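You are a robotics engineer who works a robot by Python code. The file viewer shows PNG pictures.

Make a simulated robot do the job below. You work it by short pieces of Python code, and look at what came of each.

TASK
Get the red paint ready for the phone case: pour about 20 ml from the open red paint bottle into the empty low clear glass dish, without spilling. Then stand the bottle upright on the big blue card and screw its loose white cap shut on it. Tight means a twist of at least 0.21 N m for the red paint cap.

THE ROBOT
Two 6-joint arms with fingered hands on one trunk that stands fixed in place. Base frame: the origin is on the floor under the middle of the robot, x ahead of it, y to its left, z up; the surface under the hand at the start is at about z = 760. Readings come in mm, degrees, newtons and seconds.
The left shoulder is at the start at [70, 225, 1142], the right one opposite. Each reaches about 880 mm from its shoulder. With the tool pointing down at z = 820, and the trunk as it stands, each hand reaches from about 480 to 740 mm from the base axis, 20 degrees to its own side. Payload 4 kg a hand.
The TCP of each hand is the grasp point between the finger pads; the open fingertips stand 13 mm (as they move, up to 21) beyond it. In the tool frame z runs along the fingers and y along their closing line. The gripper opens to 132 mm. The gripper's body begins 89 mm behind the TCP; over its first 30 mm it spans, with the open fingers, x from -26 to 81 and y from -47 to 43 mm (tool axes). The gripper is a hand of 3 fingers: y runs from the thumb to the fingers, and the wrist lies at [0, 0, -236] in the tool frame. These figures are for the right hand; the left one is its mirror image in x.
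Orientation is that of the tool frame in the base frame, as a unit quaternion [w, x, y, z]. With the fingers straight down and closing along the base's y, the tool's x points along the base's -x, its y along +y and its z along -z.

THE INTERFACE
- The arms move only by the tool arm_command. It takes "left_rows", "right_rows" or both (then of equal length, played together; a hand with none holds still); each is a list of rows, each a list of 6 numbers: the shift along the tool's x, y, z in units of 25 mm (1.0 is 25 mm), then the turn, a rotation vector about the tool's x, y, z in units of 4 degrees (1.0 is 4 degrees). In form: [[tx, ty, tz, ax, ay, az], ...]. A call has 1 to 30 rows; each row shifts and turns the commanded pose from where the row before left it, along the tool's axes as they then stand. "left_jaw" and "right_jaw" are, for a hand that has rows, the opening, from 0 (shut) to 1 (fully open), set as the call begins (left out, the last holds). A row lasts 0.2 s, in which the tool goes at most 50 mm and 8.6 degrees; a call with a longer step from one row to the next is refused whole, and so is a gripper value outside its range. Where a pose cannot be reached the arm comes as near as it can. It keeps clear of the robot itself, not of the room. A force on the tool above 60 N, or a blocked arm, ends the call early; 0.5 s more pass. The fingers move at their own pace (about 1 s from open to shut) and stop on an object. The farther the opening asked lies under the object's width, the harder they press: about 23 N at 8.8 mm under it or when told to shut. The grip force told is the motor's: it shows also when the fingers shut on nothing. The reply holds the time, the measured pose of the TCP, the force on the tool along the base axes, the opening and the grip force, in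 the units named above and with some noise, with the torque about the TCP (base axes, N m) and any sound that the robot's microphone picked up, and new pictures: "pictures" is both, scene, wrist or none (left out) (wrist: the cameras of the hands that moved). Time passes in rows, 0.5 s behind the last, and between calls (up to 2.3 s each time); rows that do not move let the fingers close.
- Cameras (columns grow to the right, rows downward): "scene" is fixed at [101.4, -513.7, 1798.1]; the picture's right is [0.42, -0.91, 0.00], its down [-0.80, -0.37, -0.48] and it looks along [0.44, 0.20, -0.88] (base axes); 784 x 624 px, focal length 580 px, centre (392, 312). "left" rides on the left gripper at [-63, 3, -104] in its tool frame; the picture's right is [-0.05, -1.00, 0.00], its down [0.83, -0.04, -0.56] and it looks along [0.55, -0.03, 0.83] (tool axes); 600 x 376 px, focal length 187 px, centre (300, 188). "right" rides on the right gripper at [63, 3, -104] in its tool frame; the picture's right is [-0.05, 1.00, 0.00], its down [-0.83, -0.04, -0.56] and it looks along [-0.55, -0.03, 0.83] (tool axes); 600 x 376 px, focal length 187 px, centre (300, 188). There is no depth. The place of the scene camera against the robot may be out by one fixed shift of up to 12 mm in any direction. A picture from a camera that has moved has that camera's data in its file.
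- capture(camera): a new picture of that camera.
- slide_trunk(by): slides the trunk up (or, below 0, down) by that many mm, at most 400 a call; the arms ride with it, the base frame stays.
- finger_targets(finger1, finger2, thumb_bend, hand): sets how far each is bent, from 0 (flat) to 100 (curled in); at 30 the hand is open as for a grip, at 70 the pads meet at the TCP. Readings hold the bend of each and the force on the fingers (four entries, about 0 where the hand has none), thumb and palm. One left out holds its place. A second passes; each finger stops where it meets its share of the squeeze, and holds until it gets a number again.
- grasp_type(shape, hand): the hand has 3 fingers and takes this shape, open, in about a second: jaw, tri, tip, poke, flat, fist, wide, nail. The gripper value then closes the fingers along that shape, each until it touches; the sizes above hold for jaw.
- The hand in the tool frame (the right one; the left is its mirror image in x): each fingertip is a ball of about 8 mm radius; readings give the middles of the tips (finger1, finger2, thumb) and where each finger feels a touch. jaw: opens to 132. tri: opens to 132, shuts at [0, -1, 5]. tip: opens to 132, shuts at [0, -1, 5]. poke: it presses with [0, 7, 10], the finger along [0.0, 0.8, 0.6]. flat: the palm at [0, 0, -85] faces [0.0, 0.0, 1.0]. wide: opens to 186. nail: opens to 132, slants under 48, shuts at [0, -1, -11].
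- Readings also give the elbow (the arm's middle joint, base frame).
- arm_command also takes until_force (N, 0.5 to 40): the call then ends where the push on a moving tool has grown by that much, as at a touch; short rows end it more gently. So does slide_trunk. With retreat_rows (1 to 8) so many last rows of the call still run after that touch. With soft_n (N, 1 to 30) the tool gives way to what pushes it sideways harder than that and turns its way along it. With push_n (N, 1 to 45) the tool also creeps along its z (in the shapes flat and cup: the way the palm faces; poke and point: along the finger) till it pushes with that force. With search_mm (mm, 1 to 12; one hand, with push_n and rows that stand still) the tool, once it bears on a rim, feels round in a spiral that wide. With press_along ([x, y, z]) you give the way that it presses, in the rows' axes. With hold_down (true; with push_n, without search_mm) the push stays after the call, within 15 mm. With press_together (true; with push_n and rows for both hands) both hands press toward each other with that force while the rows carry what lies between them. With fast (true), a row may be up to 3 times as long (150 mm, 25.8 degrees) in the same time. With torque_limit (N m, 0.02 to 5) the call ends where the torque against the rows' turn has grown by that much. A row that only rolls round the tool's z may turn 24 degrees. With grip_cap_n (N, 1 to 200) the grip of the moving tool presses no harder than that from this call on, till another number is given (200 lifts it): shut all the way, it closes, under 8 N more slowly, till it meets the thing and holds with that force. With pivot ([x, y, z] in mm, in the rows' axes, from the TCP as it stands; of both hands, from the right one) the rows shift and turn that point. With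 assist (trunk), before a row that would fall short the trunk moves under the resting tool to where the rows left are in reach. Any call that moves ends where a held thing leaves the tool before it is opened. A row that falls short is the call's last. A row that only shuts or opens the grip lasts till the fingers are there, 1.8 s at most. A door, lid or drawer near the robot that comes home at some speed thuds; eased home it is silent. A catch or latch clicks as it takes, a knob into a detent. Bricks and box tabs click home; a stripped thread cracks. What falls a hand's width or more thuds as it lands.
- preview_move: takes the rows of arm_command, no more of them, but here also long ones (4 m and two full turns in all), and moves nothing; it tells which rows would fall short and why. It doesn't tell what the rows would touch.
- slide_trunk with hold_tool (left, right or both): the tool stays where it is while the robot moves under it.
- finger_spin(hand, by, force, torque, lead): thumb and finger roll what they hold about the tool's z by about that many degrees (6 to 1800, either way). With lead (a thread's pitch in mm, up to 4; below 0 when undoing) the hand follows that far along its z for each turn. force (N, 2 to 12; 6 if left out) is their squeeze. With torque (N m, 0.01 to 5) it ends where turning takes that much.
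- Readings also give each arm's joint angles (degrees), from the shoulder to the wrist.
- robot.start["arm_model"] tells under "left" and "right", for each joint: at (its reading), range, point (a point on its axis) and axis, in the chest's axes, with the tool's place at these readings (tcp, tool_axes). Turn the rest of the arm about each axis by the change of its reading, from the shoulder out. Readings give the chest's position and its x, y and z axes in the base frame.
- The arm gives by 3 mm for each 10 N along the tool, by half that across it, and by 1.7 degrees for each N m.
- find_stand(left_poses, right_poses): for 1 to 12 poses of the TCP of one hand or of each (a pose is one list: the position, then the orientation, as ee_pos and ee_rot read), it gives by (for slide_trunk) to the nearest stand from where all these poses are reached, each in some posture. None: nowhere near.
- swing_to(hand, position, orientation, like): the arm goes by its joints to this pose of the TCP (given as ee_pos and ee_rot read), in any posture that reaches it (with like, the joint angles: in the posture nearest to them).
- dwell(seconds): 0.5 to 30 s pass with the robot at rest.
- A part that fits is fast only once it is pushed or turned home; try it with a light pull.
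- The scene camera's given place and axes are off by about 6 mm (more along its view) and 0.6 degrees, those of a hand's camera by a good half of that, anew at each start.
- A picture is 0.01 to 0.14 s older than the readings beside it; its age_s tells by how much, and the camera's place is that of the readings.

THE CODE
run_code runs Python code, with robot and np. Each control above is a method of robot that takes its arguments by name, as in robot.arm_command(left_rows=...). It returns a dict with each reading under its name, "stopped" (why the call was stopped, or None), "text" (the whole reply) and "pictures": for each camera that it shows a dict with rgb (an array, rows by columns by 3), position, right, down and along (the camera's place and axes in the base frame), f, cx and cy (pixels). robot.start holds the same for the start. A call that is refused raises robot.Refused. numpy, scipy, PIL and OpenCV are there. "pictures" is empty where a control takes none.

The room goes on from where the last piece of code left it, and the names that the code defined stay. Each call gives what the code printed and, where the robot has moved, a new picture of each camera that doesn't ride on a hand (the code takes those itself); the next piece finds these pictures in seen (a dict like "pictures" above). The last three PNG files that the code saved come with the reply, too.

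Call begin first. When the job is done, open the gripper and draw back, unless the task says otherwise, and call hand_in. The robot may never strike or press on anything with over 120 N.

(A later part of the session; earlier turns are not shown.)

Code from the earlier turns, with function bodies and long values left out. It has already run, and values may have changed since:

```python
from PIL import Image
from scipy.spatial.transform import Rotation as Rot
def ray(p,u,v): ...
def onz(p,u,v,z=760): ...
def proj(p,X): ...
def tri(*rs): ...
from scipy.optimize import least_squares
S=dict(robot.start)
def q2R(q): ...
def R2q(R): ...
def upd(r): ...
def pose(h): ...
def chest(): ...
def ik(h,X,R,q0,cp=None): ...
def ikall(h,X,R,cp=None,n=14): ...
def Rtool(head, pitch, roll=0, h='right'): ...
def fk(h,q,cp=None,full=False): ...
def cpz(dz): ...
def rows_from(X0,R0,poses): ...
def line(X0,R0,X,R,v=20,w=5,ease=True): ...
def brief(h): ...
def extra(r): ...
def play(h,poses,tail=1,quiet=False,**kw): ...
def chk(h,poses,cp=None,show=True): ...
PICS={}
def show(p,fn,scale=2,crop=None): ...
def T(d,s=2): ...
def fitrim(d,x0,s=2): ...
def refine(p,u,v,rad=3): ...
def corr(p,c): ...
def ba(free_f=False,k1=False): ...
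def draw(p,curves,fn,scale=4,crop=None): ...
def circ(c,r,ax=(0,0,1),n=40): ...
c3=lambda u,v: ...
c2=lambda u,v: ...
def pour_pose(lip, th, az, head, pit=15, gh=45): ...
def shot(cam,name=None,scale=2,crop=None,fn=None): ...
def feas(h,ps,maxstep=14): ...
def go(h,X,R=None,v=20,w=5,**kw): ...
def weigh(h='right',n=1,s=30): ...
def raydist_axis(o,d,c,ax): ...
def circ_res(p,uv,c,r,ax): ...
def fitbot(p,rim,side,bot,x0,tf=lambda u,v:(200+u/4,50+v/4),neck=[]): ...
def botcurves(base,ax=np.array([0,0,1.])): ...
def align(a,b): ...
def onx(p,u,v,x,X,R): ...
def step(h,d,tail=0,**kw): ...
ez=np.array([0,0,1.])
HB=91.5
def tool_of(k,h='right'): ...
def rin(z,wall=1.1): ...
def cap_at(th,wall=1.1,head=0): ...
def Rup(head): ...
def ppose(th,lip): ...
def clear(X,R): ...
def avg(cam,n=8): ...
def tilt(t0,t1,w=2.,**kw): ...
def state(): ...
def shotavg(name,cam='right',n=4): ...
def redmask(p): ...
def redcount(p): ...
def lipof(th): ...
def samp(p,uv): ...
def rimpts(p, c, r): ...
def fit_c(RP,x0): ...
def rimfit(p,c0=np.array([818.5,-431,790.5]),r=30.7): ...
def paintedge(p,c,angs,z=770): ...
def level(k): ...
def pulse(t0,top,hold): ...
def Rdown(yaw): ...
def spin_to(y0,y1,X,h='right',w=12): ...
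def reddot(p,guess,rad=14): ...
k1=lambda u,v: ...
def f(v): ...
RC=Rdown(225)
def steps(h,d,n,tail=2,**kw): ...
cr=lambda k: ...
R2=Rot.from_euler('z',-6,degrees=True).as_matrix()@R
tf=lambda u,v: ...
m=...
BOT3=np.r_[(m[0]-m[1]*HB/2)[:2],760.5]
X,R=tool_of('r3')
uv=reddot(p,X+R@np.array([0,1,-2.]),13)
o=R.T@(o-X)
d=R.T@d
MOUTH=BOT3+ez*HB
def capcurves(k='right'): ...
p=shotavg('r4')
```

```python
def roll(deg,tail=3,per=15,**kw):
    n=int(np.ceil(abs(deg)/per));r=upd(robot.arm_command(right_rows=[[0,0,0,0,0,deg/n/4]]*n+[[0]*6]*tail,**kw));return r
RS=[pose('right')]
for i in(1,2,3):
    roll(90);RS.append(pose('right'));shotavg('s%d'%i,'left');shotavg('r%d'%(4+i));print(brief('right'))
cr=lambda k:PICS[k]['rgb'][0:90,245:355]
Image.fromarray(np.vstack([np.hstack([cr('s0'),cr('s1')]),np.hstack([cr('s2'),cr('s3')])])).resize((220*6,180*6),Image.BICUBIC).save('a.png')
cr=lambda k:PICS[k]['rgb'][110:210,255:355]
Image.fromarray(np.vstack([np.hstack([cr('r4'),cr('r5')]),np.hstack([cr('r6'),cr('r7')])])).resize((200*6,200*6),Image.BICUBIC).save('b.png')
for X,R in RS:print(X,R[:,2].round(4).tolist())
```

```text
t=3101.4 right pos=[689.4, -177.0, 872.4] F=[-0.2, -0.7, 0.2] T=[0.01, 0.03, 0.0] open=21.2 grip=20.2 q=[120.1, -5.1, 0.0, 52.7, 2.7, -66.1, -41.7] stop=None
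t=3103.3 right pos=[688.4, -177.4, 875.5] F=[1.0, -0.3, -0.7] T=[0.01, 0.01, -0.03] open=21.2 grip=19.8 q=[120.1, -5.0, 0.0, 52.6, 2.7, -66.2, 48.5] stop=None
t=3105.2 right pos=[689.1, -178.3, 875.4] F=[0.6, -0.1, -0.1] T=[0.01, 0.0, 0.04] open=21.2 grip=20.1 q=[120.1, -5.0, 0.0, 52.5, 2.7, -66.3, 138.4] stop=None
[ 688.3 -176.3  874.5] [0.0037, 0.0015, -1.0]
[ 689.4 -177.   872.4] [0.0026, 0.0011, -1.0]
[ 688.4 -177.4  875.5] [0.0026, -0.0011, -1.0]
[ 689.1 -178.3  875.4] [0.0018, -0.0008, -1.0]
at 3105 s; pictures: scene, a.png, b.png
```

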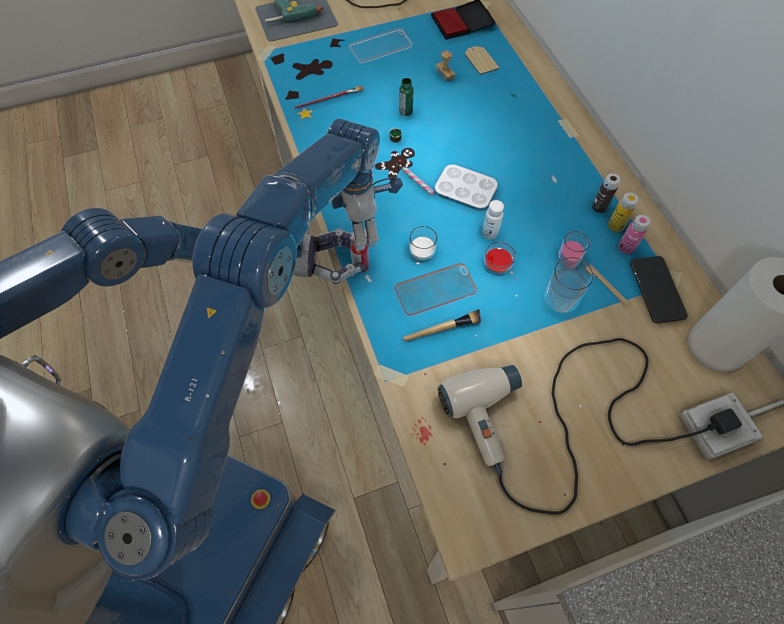

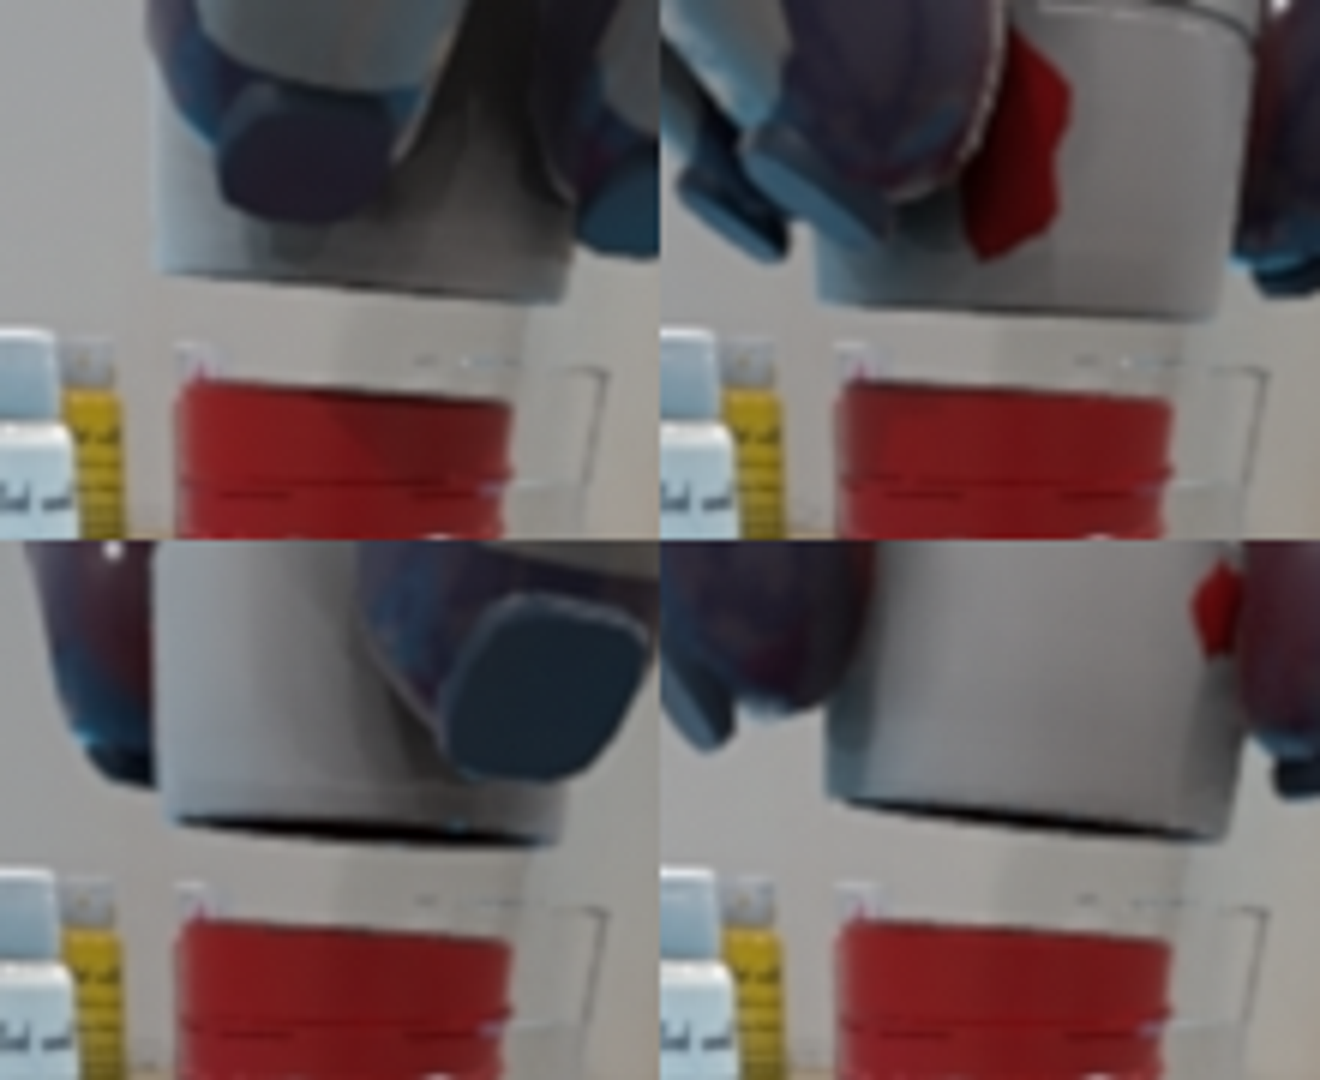

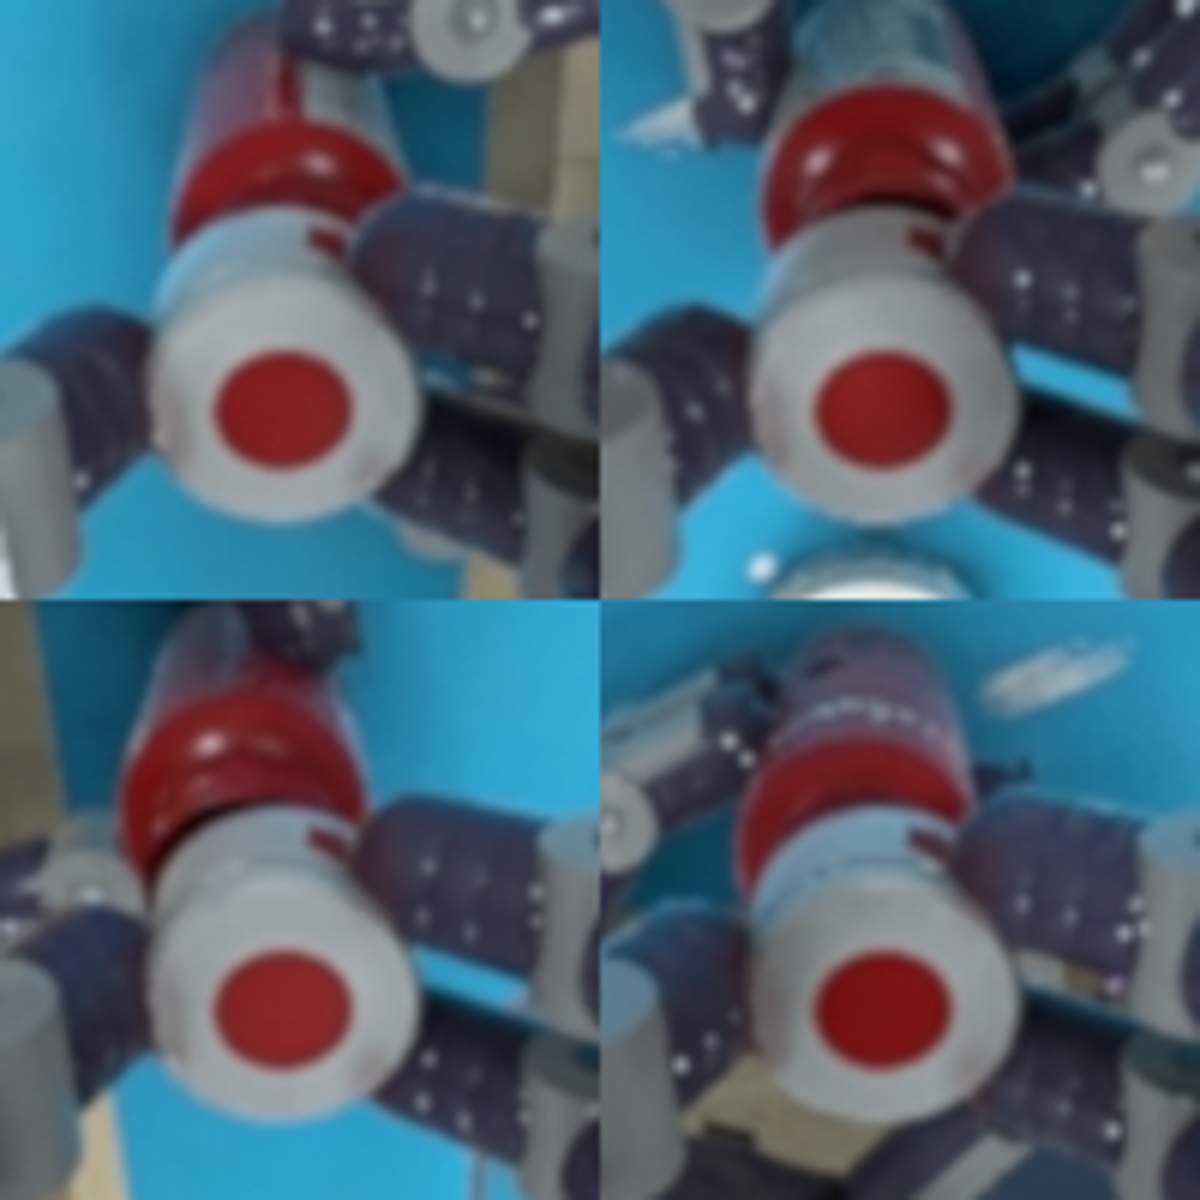

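```python
roll(-270-22)
CA=np.array([0,-.029,1.]);CA/=np.linalg.norm(CA);CB=np.array([0,0,16.3])
MOUTH=np.array([688.1,-173.3,852.])
def Rcap(yaw):
    R=Rdown(yaw);return align(R@CA,-ez)@R
def capb():
    X,R=pose('right');return X+R@CB,R@CA
R=Rcap(247)
go('right',MOUTH+[0,0,4]-R@CB,R,v=3,w=1,tail=3);print(capb())
p=shotavg('s4','left');show(p,'a.png',8,(235,0,365,125))
p=shotavg('r8');draw(p,botcurves(MOUTH-ez*HB)[:3],'b.png',8,(240,110,370,210))
```

```text
t=3111.4 right pos=[688.3, -172.5, 872.7] F=[0.2, 0.2, -0.5] T=[0.0, -0.01, 0.02] open=21.2 grip=19.8 q=[118.4, -5.3, 0.0, 49.5, 3.1, -69.2, -153.8] stop=None
  > right joints allow a turn about the tool's z of: [320.0, -10.0]
(array([ 687.85, -172.41,  856.41]), array([-0.  , -0.01, -1.  ]))
at 3111 s; pictures: scene, a.png, b.png
```

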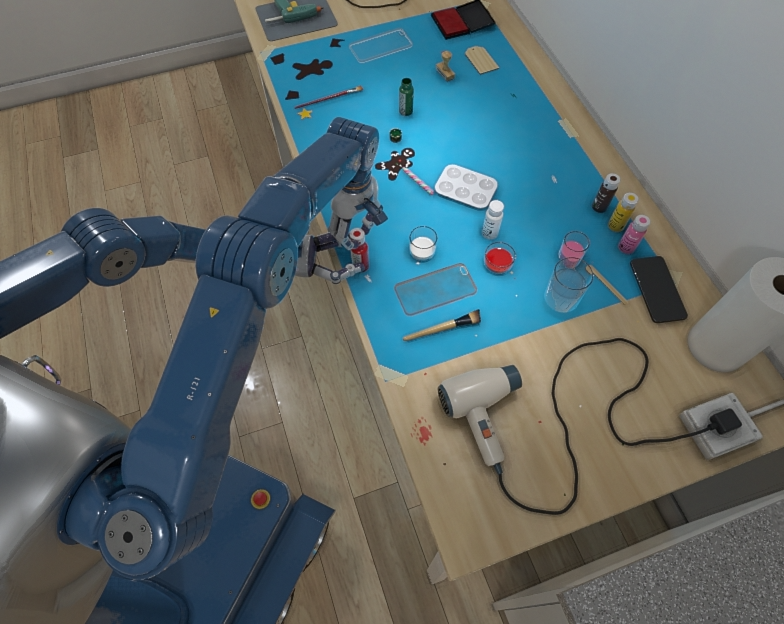

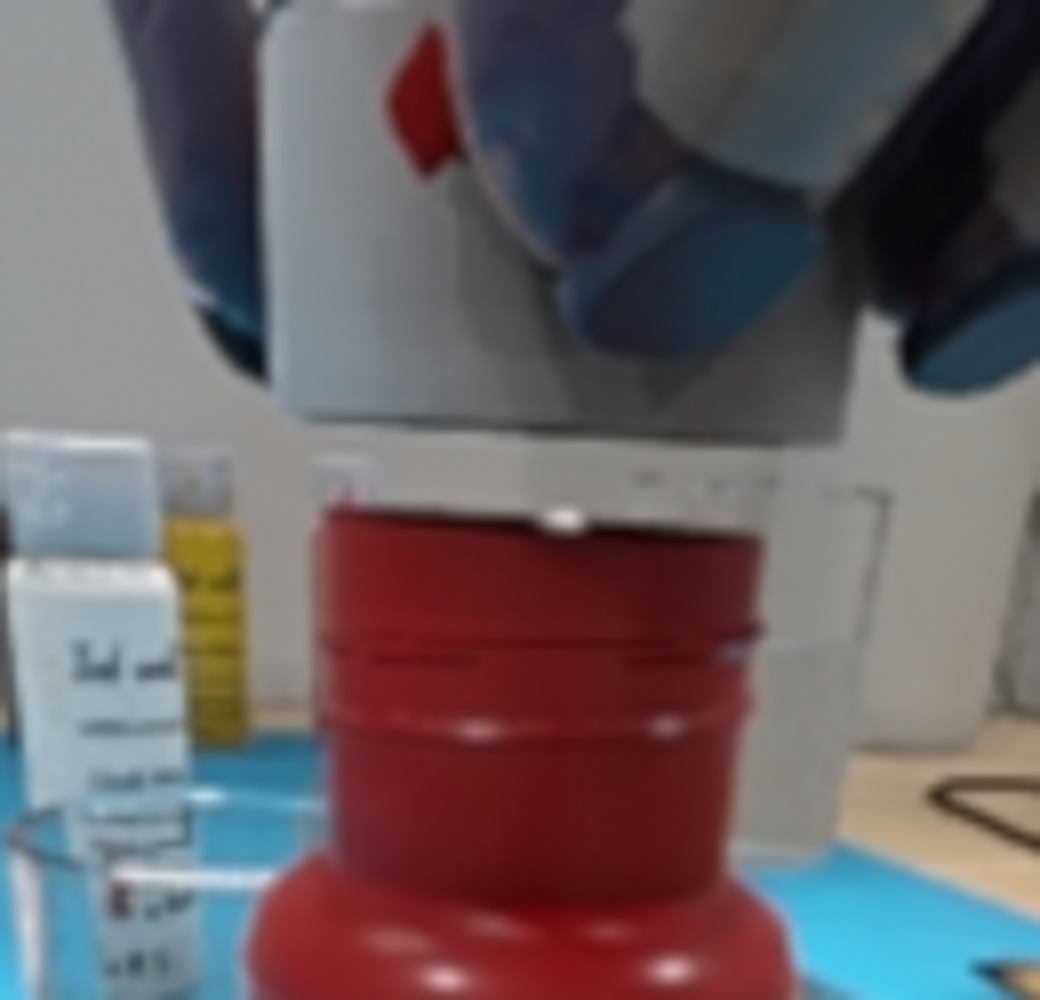

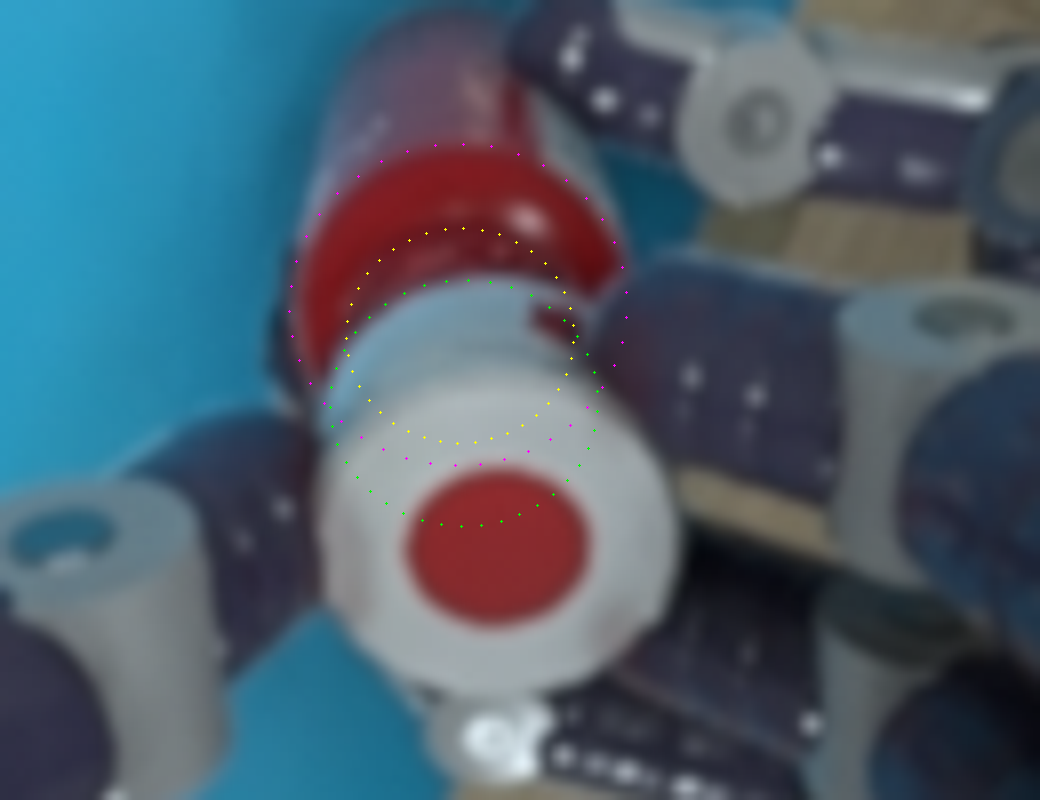

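```python
def fitc(p,pts,z,r,og,sc_,x0):
    s=least_squares(lambda v:[circ_res(p,(og[0]+u/sc_,og[1]+w/sc_),[v[0],v[1],z],r,ez) for u,w in pts],x0);return s.x,s.fun.round(1)
p=PICS['r8']
cb=fitc(p,[(328,400),(350,345),(400,303),(450,282),(500,277),(560,290),(590,305)],856.4,15,(240,110),8,MOUTH[:2]);print('cap bottom',cb)
def sidefit(p,pts,r,og,sc_,c0,dirv):
    s=least_squares(lambda v:[raydist_axis(*ray(p,og[0]+u/sc_,og[1]+w/sc_),c0+dirv*v[0],ez)-v[1] for u,w in pts],[0,r]);return s.x
yt=pose('right')[1][:,1]*[1,1,0];print(yt,'cap along yt',(cb[0]-MOUTH[:2])@yt[:2])
print('bottle along yt',sidefit(p,[(296,290),(312,170),(622,240),(590,140)],17.7,(240,110),8,MOUTH,yt))
print('cap sides along yt',sidefit(p,[(318,500),(683,530)],15,(240,110),8,MOUTH,yt))
p=PICS['s4']
def twoside(p,pts,r,og,sc_):
    s=least_squares(lambda v:[raydist_axis(*ray(p,og[0]+u/sc_,og[1]+w/sc_),np.r_[v,850],ez)-r for u,w in pts],MOUTH[:2]);return s.x
lr=np.array([-.914,-.407])
a=twoside(p,[(273,410),(843,435)],15,(235,0),8);b=twoside(p,[(316,540),(763,560)],12.3,(235,0),8);print(a,b,(a-b)@lr)
draw(PICS['r8'],[circ(np.r_[cb[0],856.4],15),circ(np.r_[cb[0],875],15)],'b.png',8,(240,110,370,210))
```

```text
cap bottom (array([ 686.49, -171.58]), array([-0.2,  0.2, -0.1, -0. , -0. , -0.1,  0. ]))
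[-0.92  0.39  0.  ] cap along yt 2.1502893315150904
bottle along yt [ 0.56 18.08]
cap sides along yt [ 1.81 14.08]
[ 686.36 -174.11] [ 686.98 -173.95] 0.6335818576383981
at 3111 s; pictures: b.png
```

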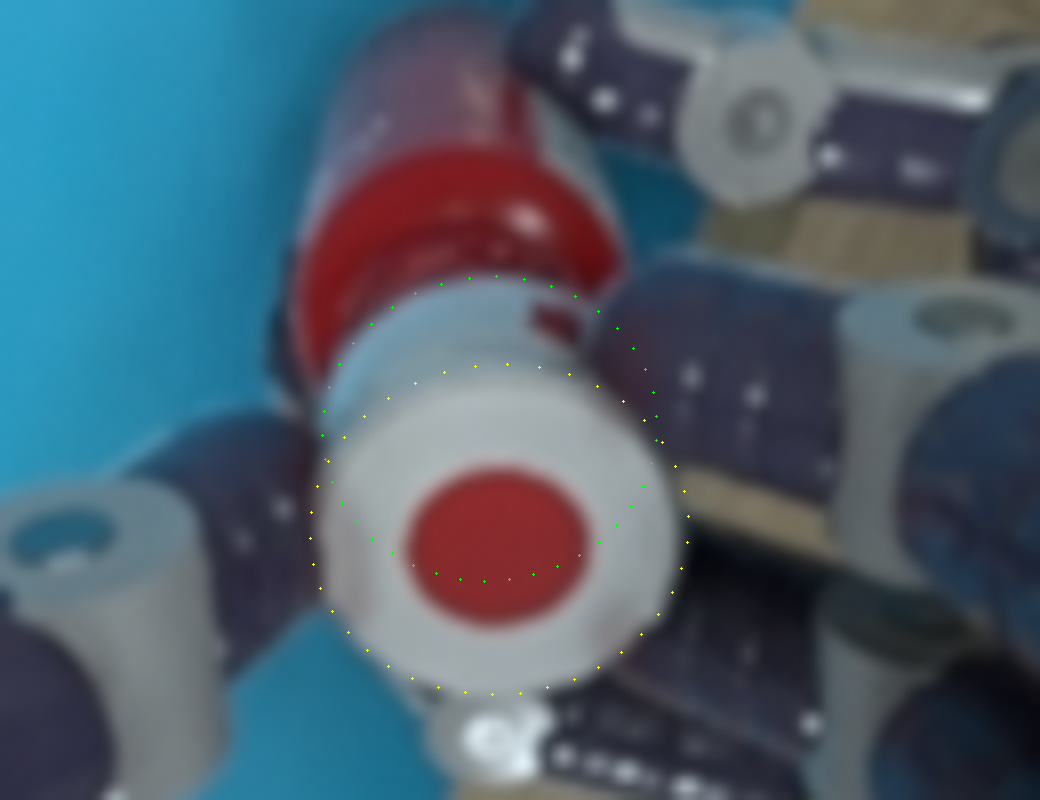

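```python
steps('right',[1.1,-1.0,-2.],2,tail=2);print(capb())
r=steps('right',[0,0,-18],18,tail=0,until_force=3);extra(r)
upd(robot.dwell(seconds=2));print(capb(),S['right_mean force'],S['left_mean force'],S['right_wrist_torque'])
p=shotavg('s5','left');show(p,'a.png',8,(235,10,365,135))
```

```text
t=3112.3 right pos=[689.8, -174.2, 870.1] F=[-0.7, -0.6, 0.8] T=[-0.02, -0.01, 0.02] open=21.2 grip=20.0 q=[117.8, -5.2, 0.0, 48.9, 3.0, -69.2, -153.9] stop=None
(array([ 689.4 , -174.07,  853.81]), array([ 0., -0., -1.]))
t=3116.3 right pos=[689.9, -173.7, 855.3] F=[-0.6, -0.1, -0.1] T=[0.02, 0.0, 0.02] open=21.2 grip=19.5 q=[116.5, -5.1, 0.0, 49.0, 2.9, -67.8, -153.9] stop=stopped in row 17 (right hand): the force on the tool changed by as much as was asked; the commanded pose now lies on the row's line, as far along as the tool got
  > right joints allow a turn about the tool's z of: [320.0, -10.0] | stopped in row 17 (right hand): the force on the tool changed by as much as was asked; the commanded pose now lies on the row's line, as far along as the tool got
(array([ 689.5 , -173.57,  839.01]), array([ 0., -0., -1.])) [-0.84, -0.11, 0.14] [1.1, 0.06, 1.34] [0.02, 0.05, 0.01]
at 3118 s; pictures: scene, a.png
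```

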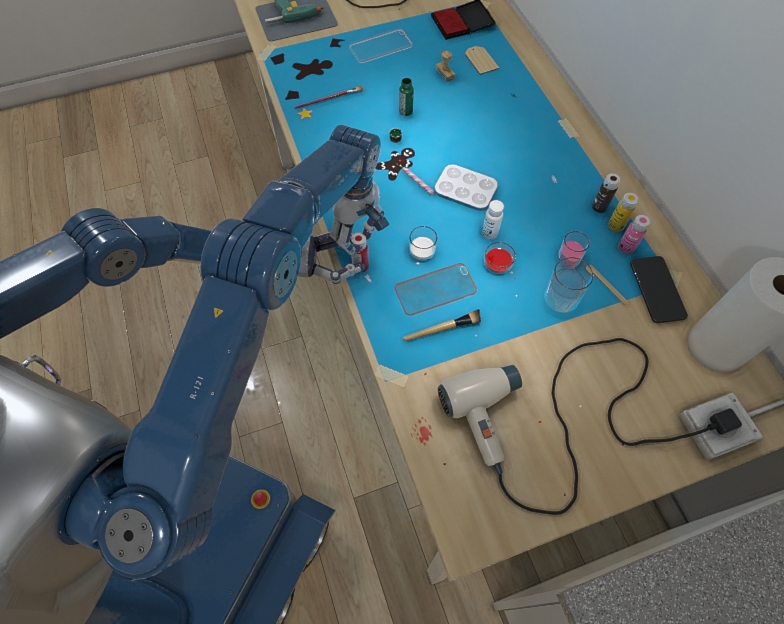

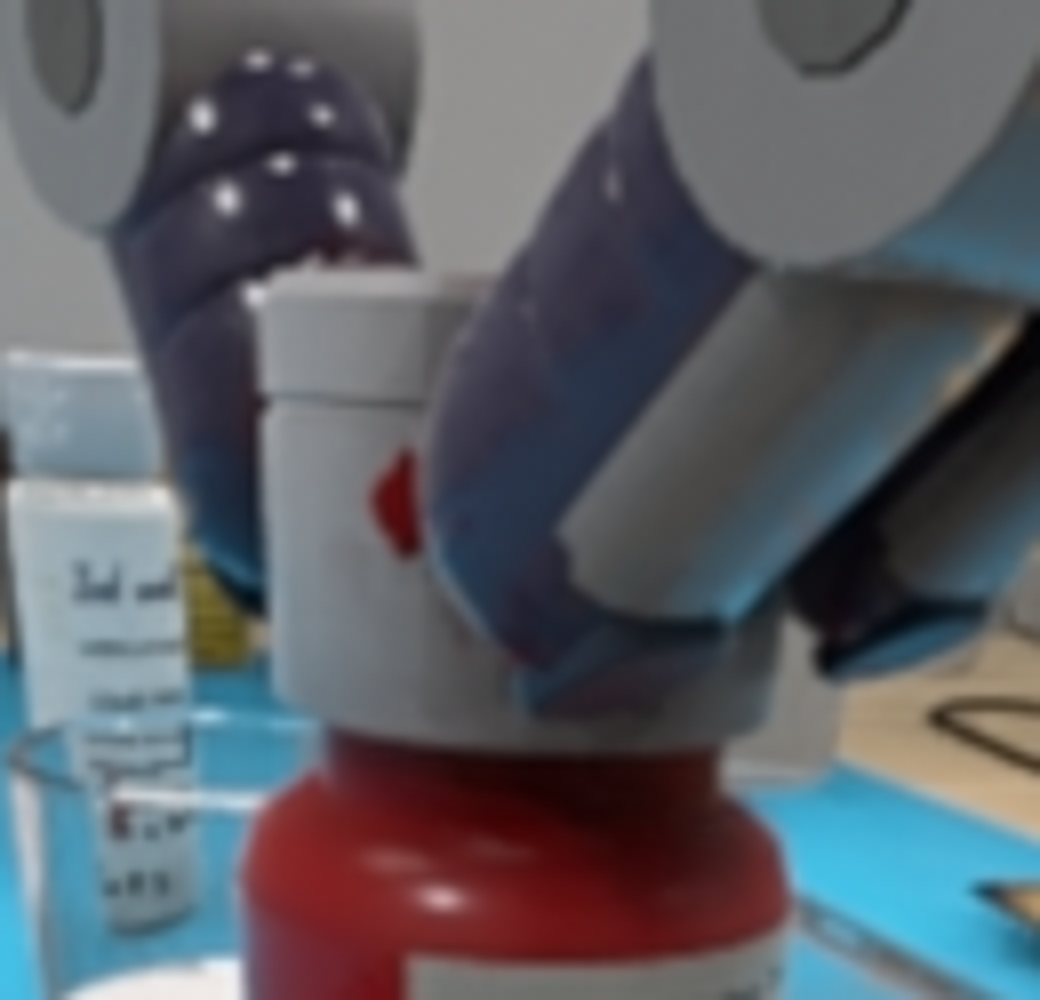

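```python
step('right',[-.6,0,0],tail=2,grip_cap_n=200,right_jaw=0)
def screw(deg,per=8,lim=.2,push=4):
    n=int(np.ceil(abs(deg)/per));row=[0,0,0]+list(map(float,CA*deg/n/4))
    r=upd(robot.arm_command(right_rows=[[0]*6]*2+[row]*n,pivot=CB.tolist(),push_n=push,torque_limit=lim));print(brief('right'));extra(r)
    print('  cap',capb(),'left F',S['left_wrist_force'],'T',S['left_wrist_torque'],S['right_finger forces'],S['left_finger forces']);return r
screw(96)
p=shotavg('s6','left');show(p,'a.png',5,(215,10,385,200))
p=shotavg('r9');show(p,'b.png',8,(240,110,370,210))
```

```text
t=3122.1 right pos=[687.1, -172.7, 854.4] F=[0.7, -0.8, 2.9] T=[-0.01, 0.01, 0.05] open=21.6 grip=22.6 q=[119.3, -4.9, 0.0, 55.0, 4.2, -62.4, -58.8] stop=None
  > right joints allow a turn about the tool's z of: [230.0, -110.0]
  cap (array([ 687.31, -172.28,  838.11]), array([-0.,  0., -1.])) left F [-1.0, 0.4, -0.3] T [0.0, -0.03, -0.07] [11.6, 11.7, 0.1, 0.0, 21.1, 0.0] [10.2, 11.3, 0.1, 0.1, 21.6, 0.1]
at 3122 s; pictures: scene, a.png, b.png
```

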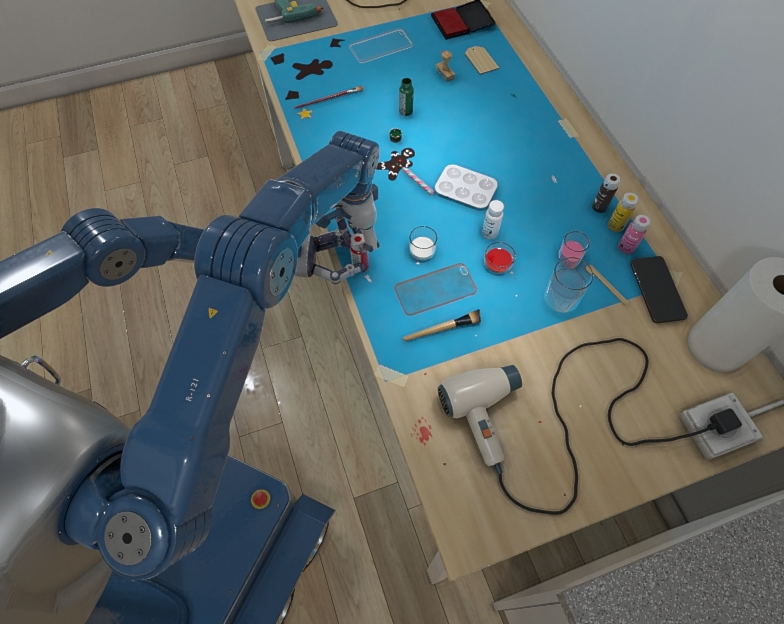

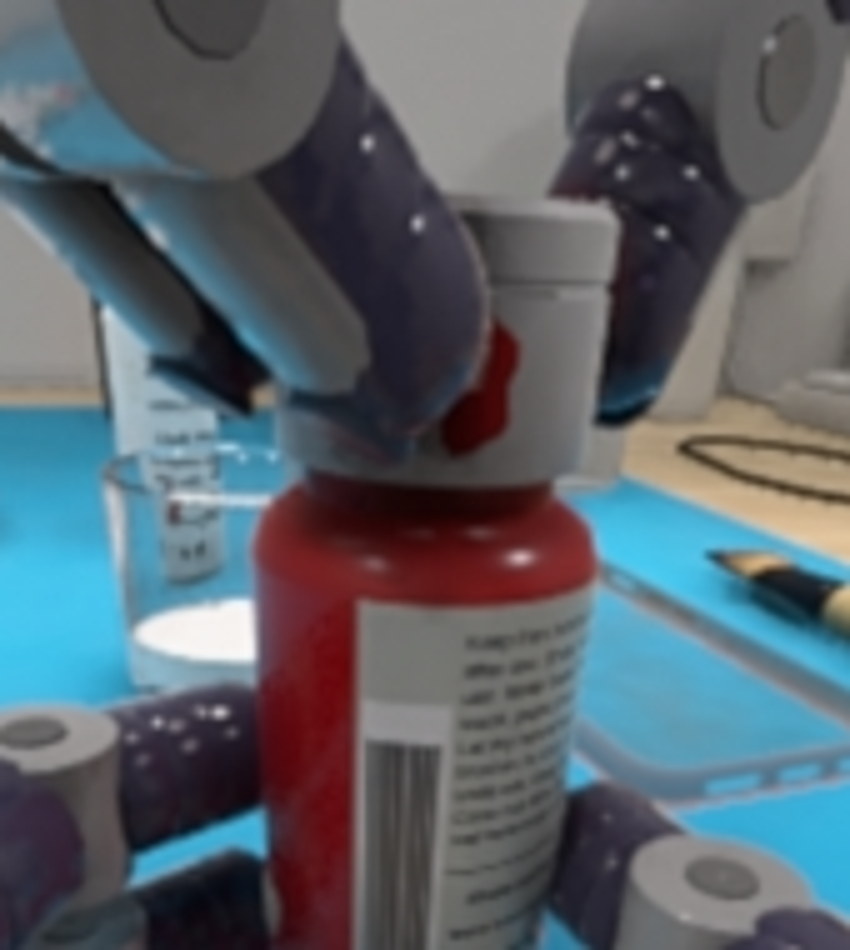

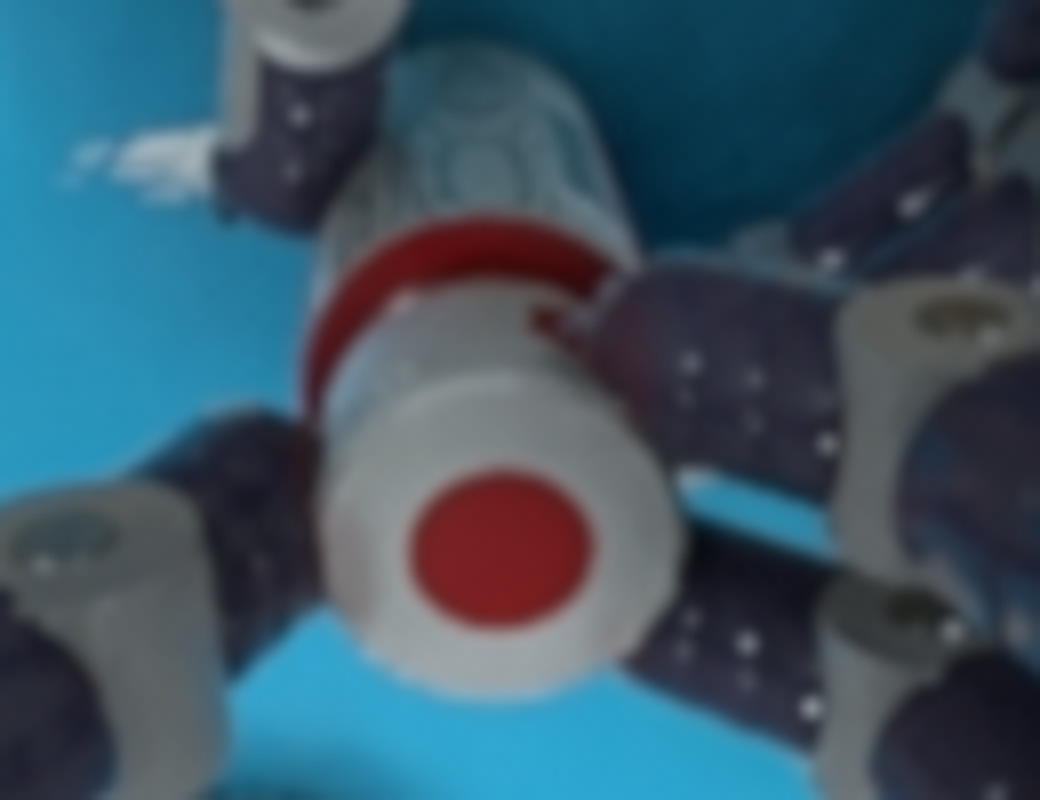

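```python
r=screw(104,lim=.15)
if not r['stopped']: r=screw(104,lim=.15)
p=shotavg('s7','left');show(p,'a.png',5,(215,10,385,200))
p=shotavg('r10');show(p,'b.png',8,(240,110,370,210))
```

```text
t=3125.7 right pos=[686.8, -173.0, 853.8] F=[0.8, 1.3, 1.6] T=[0.02, -0.01, 0.05] open=21.6 grip=23.4 q=[119.3, -6.3, 0.0, 55.0, 1.7, -62.2, 47.8] stop=None
  > right joints allow a turn about the tool's z of: [120.0, -220.0]
  cap (array([ 687.13, -173.43,  837.51]), array([-0.  , -0.01, -1.  ])) left F [-1.4, -0.6, 0.7] T [0.04, -0.07, -0.04] [12.2, 11.5, 0.1, 0.0, 20.2, 0.0] [9.7, 11.2, 0.1, 0.0, 21.8, 0.0]
t=3129.3 right pos=[687.8, -172.9, 851.3] F=[2.6, 0.1, 3.6] T=[-0.01, -0.02, -0.02] open=21.7 grip=23.8 q=[116.5, -5.8, 0.0, 49.7, 1.8, -67.1, 151.5] stop=None
  > right joints allow a turn about the tool's z of: [20.0, -320.0]
  cap (array([ 687.37, -173.15,  835.01]), array([-0.,  0., -1.])) left F [-2.1, -1.3, 0.3] T [0.02, -0.08, -0.02] [12.0, 11.1, 0.1, 0.0, 21.7, 0.0] [9.4, 11.2, 0.0, 0.0, 22.8, 0.1]
at 3129 s; pictures: scene, a.png, b.png
```

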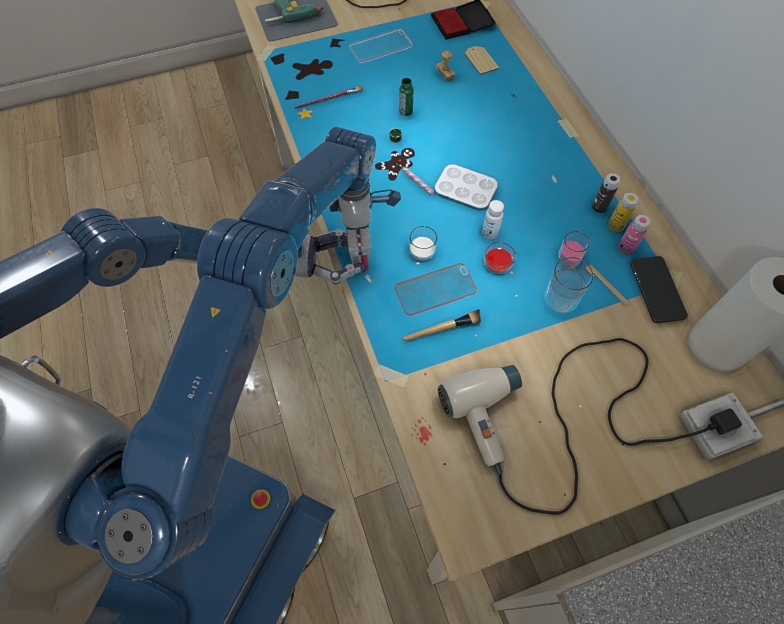

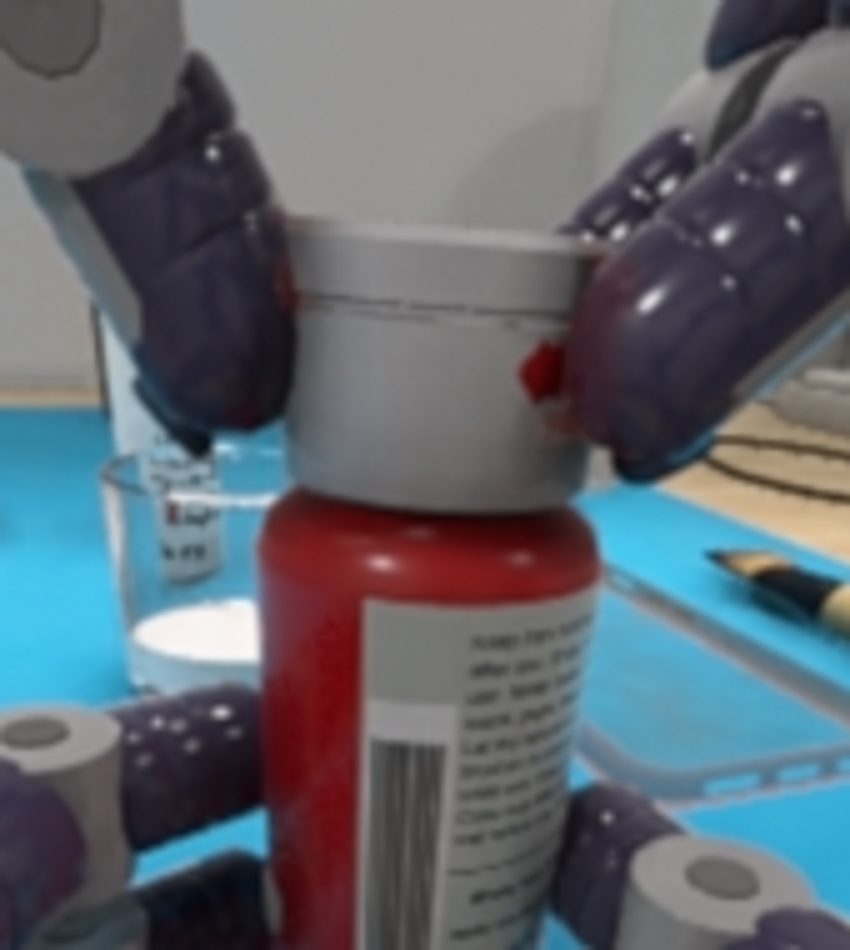

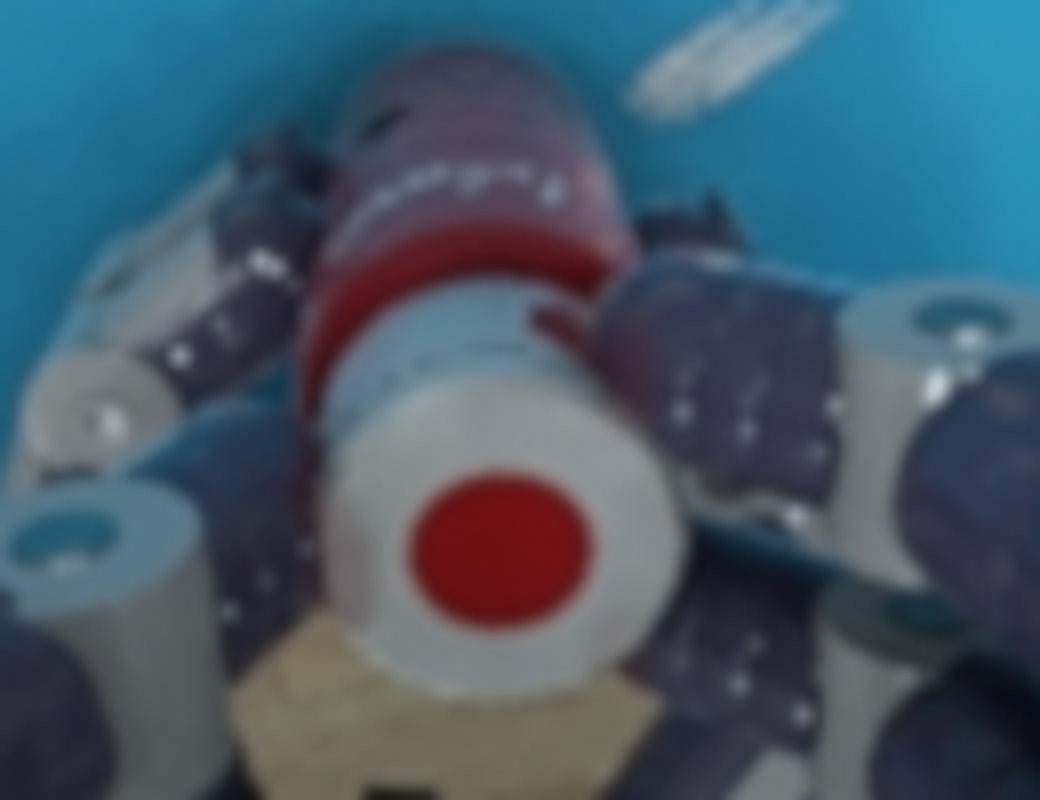

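```python
r=upd(robot.arm_command(right_rows=[[0]*6]*5,right_jaw=0.34));print(brief('right'))
p=shotavg('s8','left');show(p,'a.png',5,(215,10,385,200))
X,R=pose('right');yaw=np.degrees(np.arctan2(R[1,0],R[0,0]));print(yaw)
go('right',[688.0,-173.2,852.0],Rdown(yaw),v=3,w=1)
roll(-200);print(brief('right'))
p=shotavg('s9','left');show(p,'b.png',5,(215,10,385,200))
p=shotavg('r11');show(p,'c.png',6,(220,110,400,230))
X,R=tool_of('r11');uv=reddot(p,X+R@np.array([0,1,-2.]),13);o,d=ray(p,*uv);o=R.T@(o-X);d=R.T@d
print('dot in tool at z=-2.2',o+d*(-2.2-o[2])/d[2])
```

```text
t=3131.7 right pos=[688.3, -172.8, 851.1] F=[0.6, 0.1, -0.1] T=[0.01, -0.02, 0.0] open=44.9 grip=0.1 q=[116.5, -5.7, 0.0, 49.6, 2.0, -67.2, 151.3] stop=None
-56.87473281066367
t=3132.8 right pos=[688.6, -174.4, 851.3] F=[0.3, 1.1, 0.4] T=[0.02, -0.01, -0.04] open=44.9 grip=0.0 q=[118.3, -5.6, 0.0, 53.3, 2.5, -63.7, 151.0] stop=None
  > right joints allow a turn about the tool's z of: [20.0, -320.0]
t=3136.3 right pos=[689.4, -174.7, 852.6] F=[-0.6, -0.1, 0.3] T=[0.01, 0.0, 0.02] open=44.9 grip=0.1 q=[118.5, -5.6, 0.0, 53.6, 2.6, -63.5, -49.6] stop=None
dot in tool at z=-2.2 [-1.54 -0.12 -2.2 ]
at 3136 s; pictures: scene, a.png, b.png, c.png
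```

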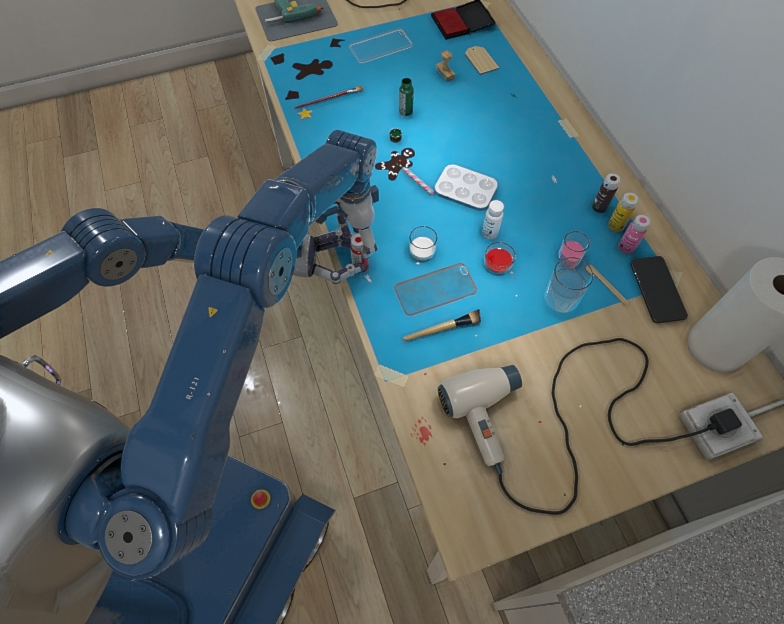

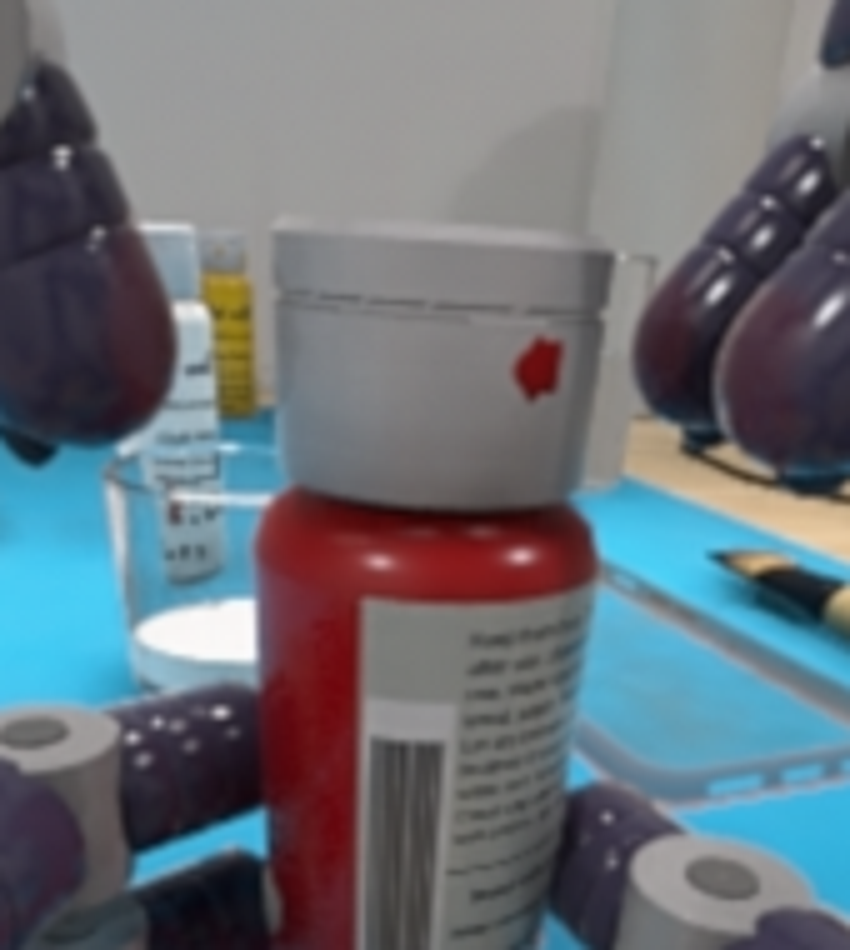

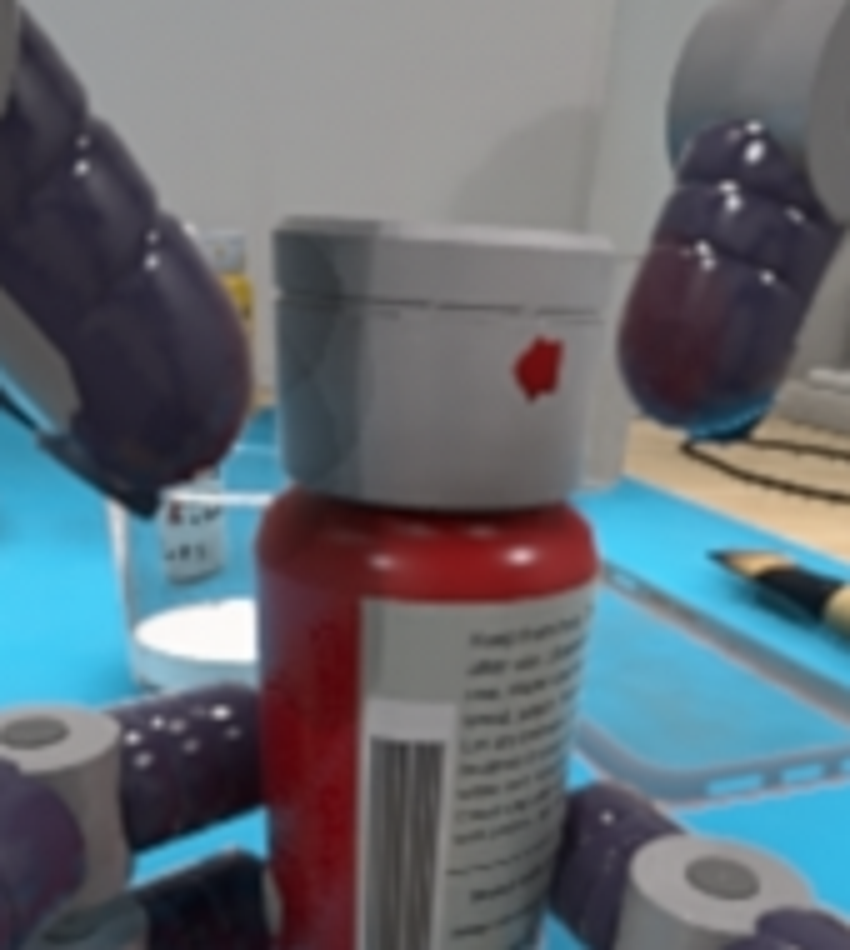

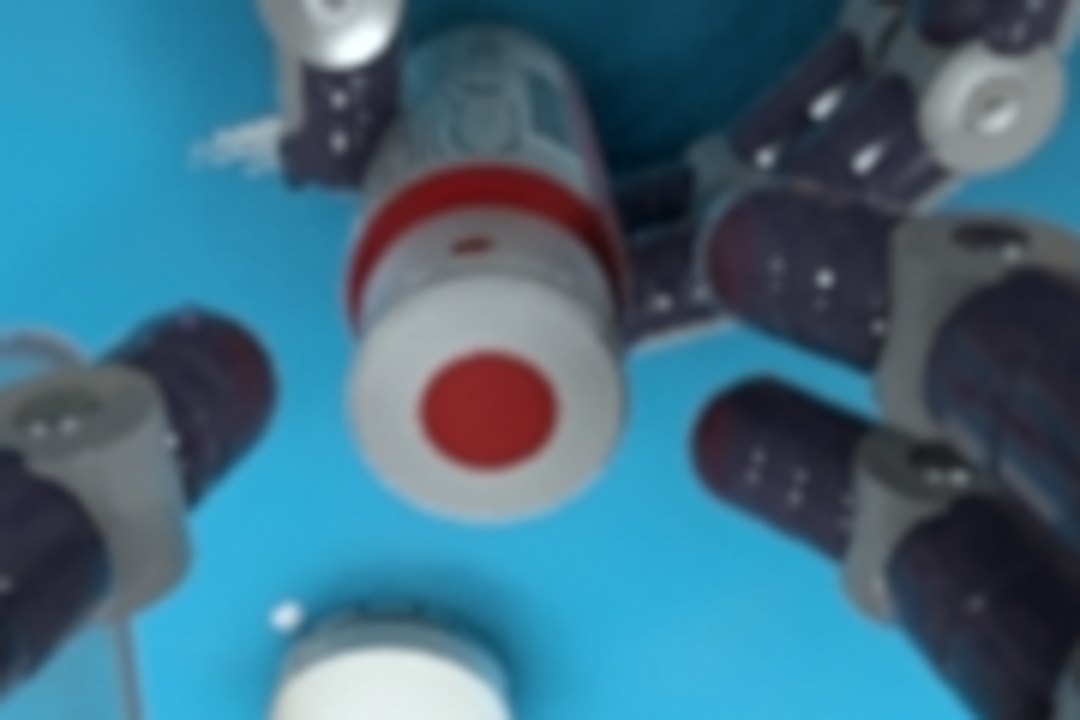

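```python
R=pose('right')[1];step('right',-.7*R[:,1],tail=1)
r=upd(robot.arm_command(right_rows=[[0]*6]*7,right_jaw=0,grip_cap_n=7))
r=upd(robot.arm_command(right_rows=[[0]*6]*6,right_jaw=0,grip_cap_n=200))
print(brief('right'),S['right_mean force'],S['right_finger forces'])
CA=np.array([0,0,1.]);CB=np.array([0,0.3,16.3])
def torq(n=12):
    o=[]
    for i in range(n):
        upd(robot.dwell(seconds=.5));o.append(S['right_wrist_torque']+S['left_wrist_torque']+S['right_wrist_force']+S['left_wrist_force'])
    o=np.mean(o,0);print('  Tr',o[:3].round(3).tolist(),'Tl',o[3:6].round(3).tolist(),'Fr',o[6:9],'Fl',o[9:],'q7',S['right_joint angles'][6]);return o
torq()
r=screw(108,per=4,lim=.15,push=3)
torq()
p=shotavg('s10','left');show(p,'a.png',5,(215,10,385,200))
p=shotavg('r12');show(p,'b.png',6,(220,110,400,230))
```

```text
t=3140.7 right pos=[687.3, -172.9, 851.9] F=[0.1, -0.3, -0.2] T=[-0.01, -0.02, 0.05] open=21.0 grip=15.8 q=[118.6, -5.6, 0.0, 54.0, 2.6, -63.2, -49.5] stop=None [-0.31, 0.23, 0.26] [6.5, 8.6, 0.0, 0.0, 14.8, 0.0]
  Tr [0.009, 0.007, 0.026] Tl [-0.017, 0.011, -0.017] Fr [-0.39  0.11  0.28] Fl [ 0.74 -0.17  1.94] q7 -49.5
t=3150.4 right pos=[687.2, -174.2, 849.2] F=[-0.7, 0.4, -0.3] T=[0.02, 0.0, 0.18] open=20.9 grip=23.2 q=[118.7, -5.6, 0.0, 54.3, 2.7, -62.9, -4.5] stop=stopped in row 14 (right hand): the torque grew by the amount asked; the commanded pose is now the measured one
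  > right joints allow a turn about the tool's z of: [170.0, -160.0] | stopped in row 14 (right hand): the torque grew by the amount asked; the commanded pose is now the measured one
  cap (array([ 687.59, -174.2 ,  832.9 ]), array([ 0.01, -0.  , -1.  ])) left F [-0.1, -0.3, -0.3] T [0.01, -0.01, -0.16] [12.3, 12.5, 0.1, 0.1, 20.2, 0.0] [10.5, 12.2, 0.1, 0.1, 22.3, 0.1]
  Tr [0.011, -0.003, 0.163] Tl [0.012, -0.021, -0.152] Fr [0.49 0.65 0.49] Fl [-0.4  -0.49 -0.09] q7 -4.5
at 3157 s; pictures: scene, a.png, b.png
```

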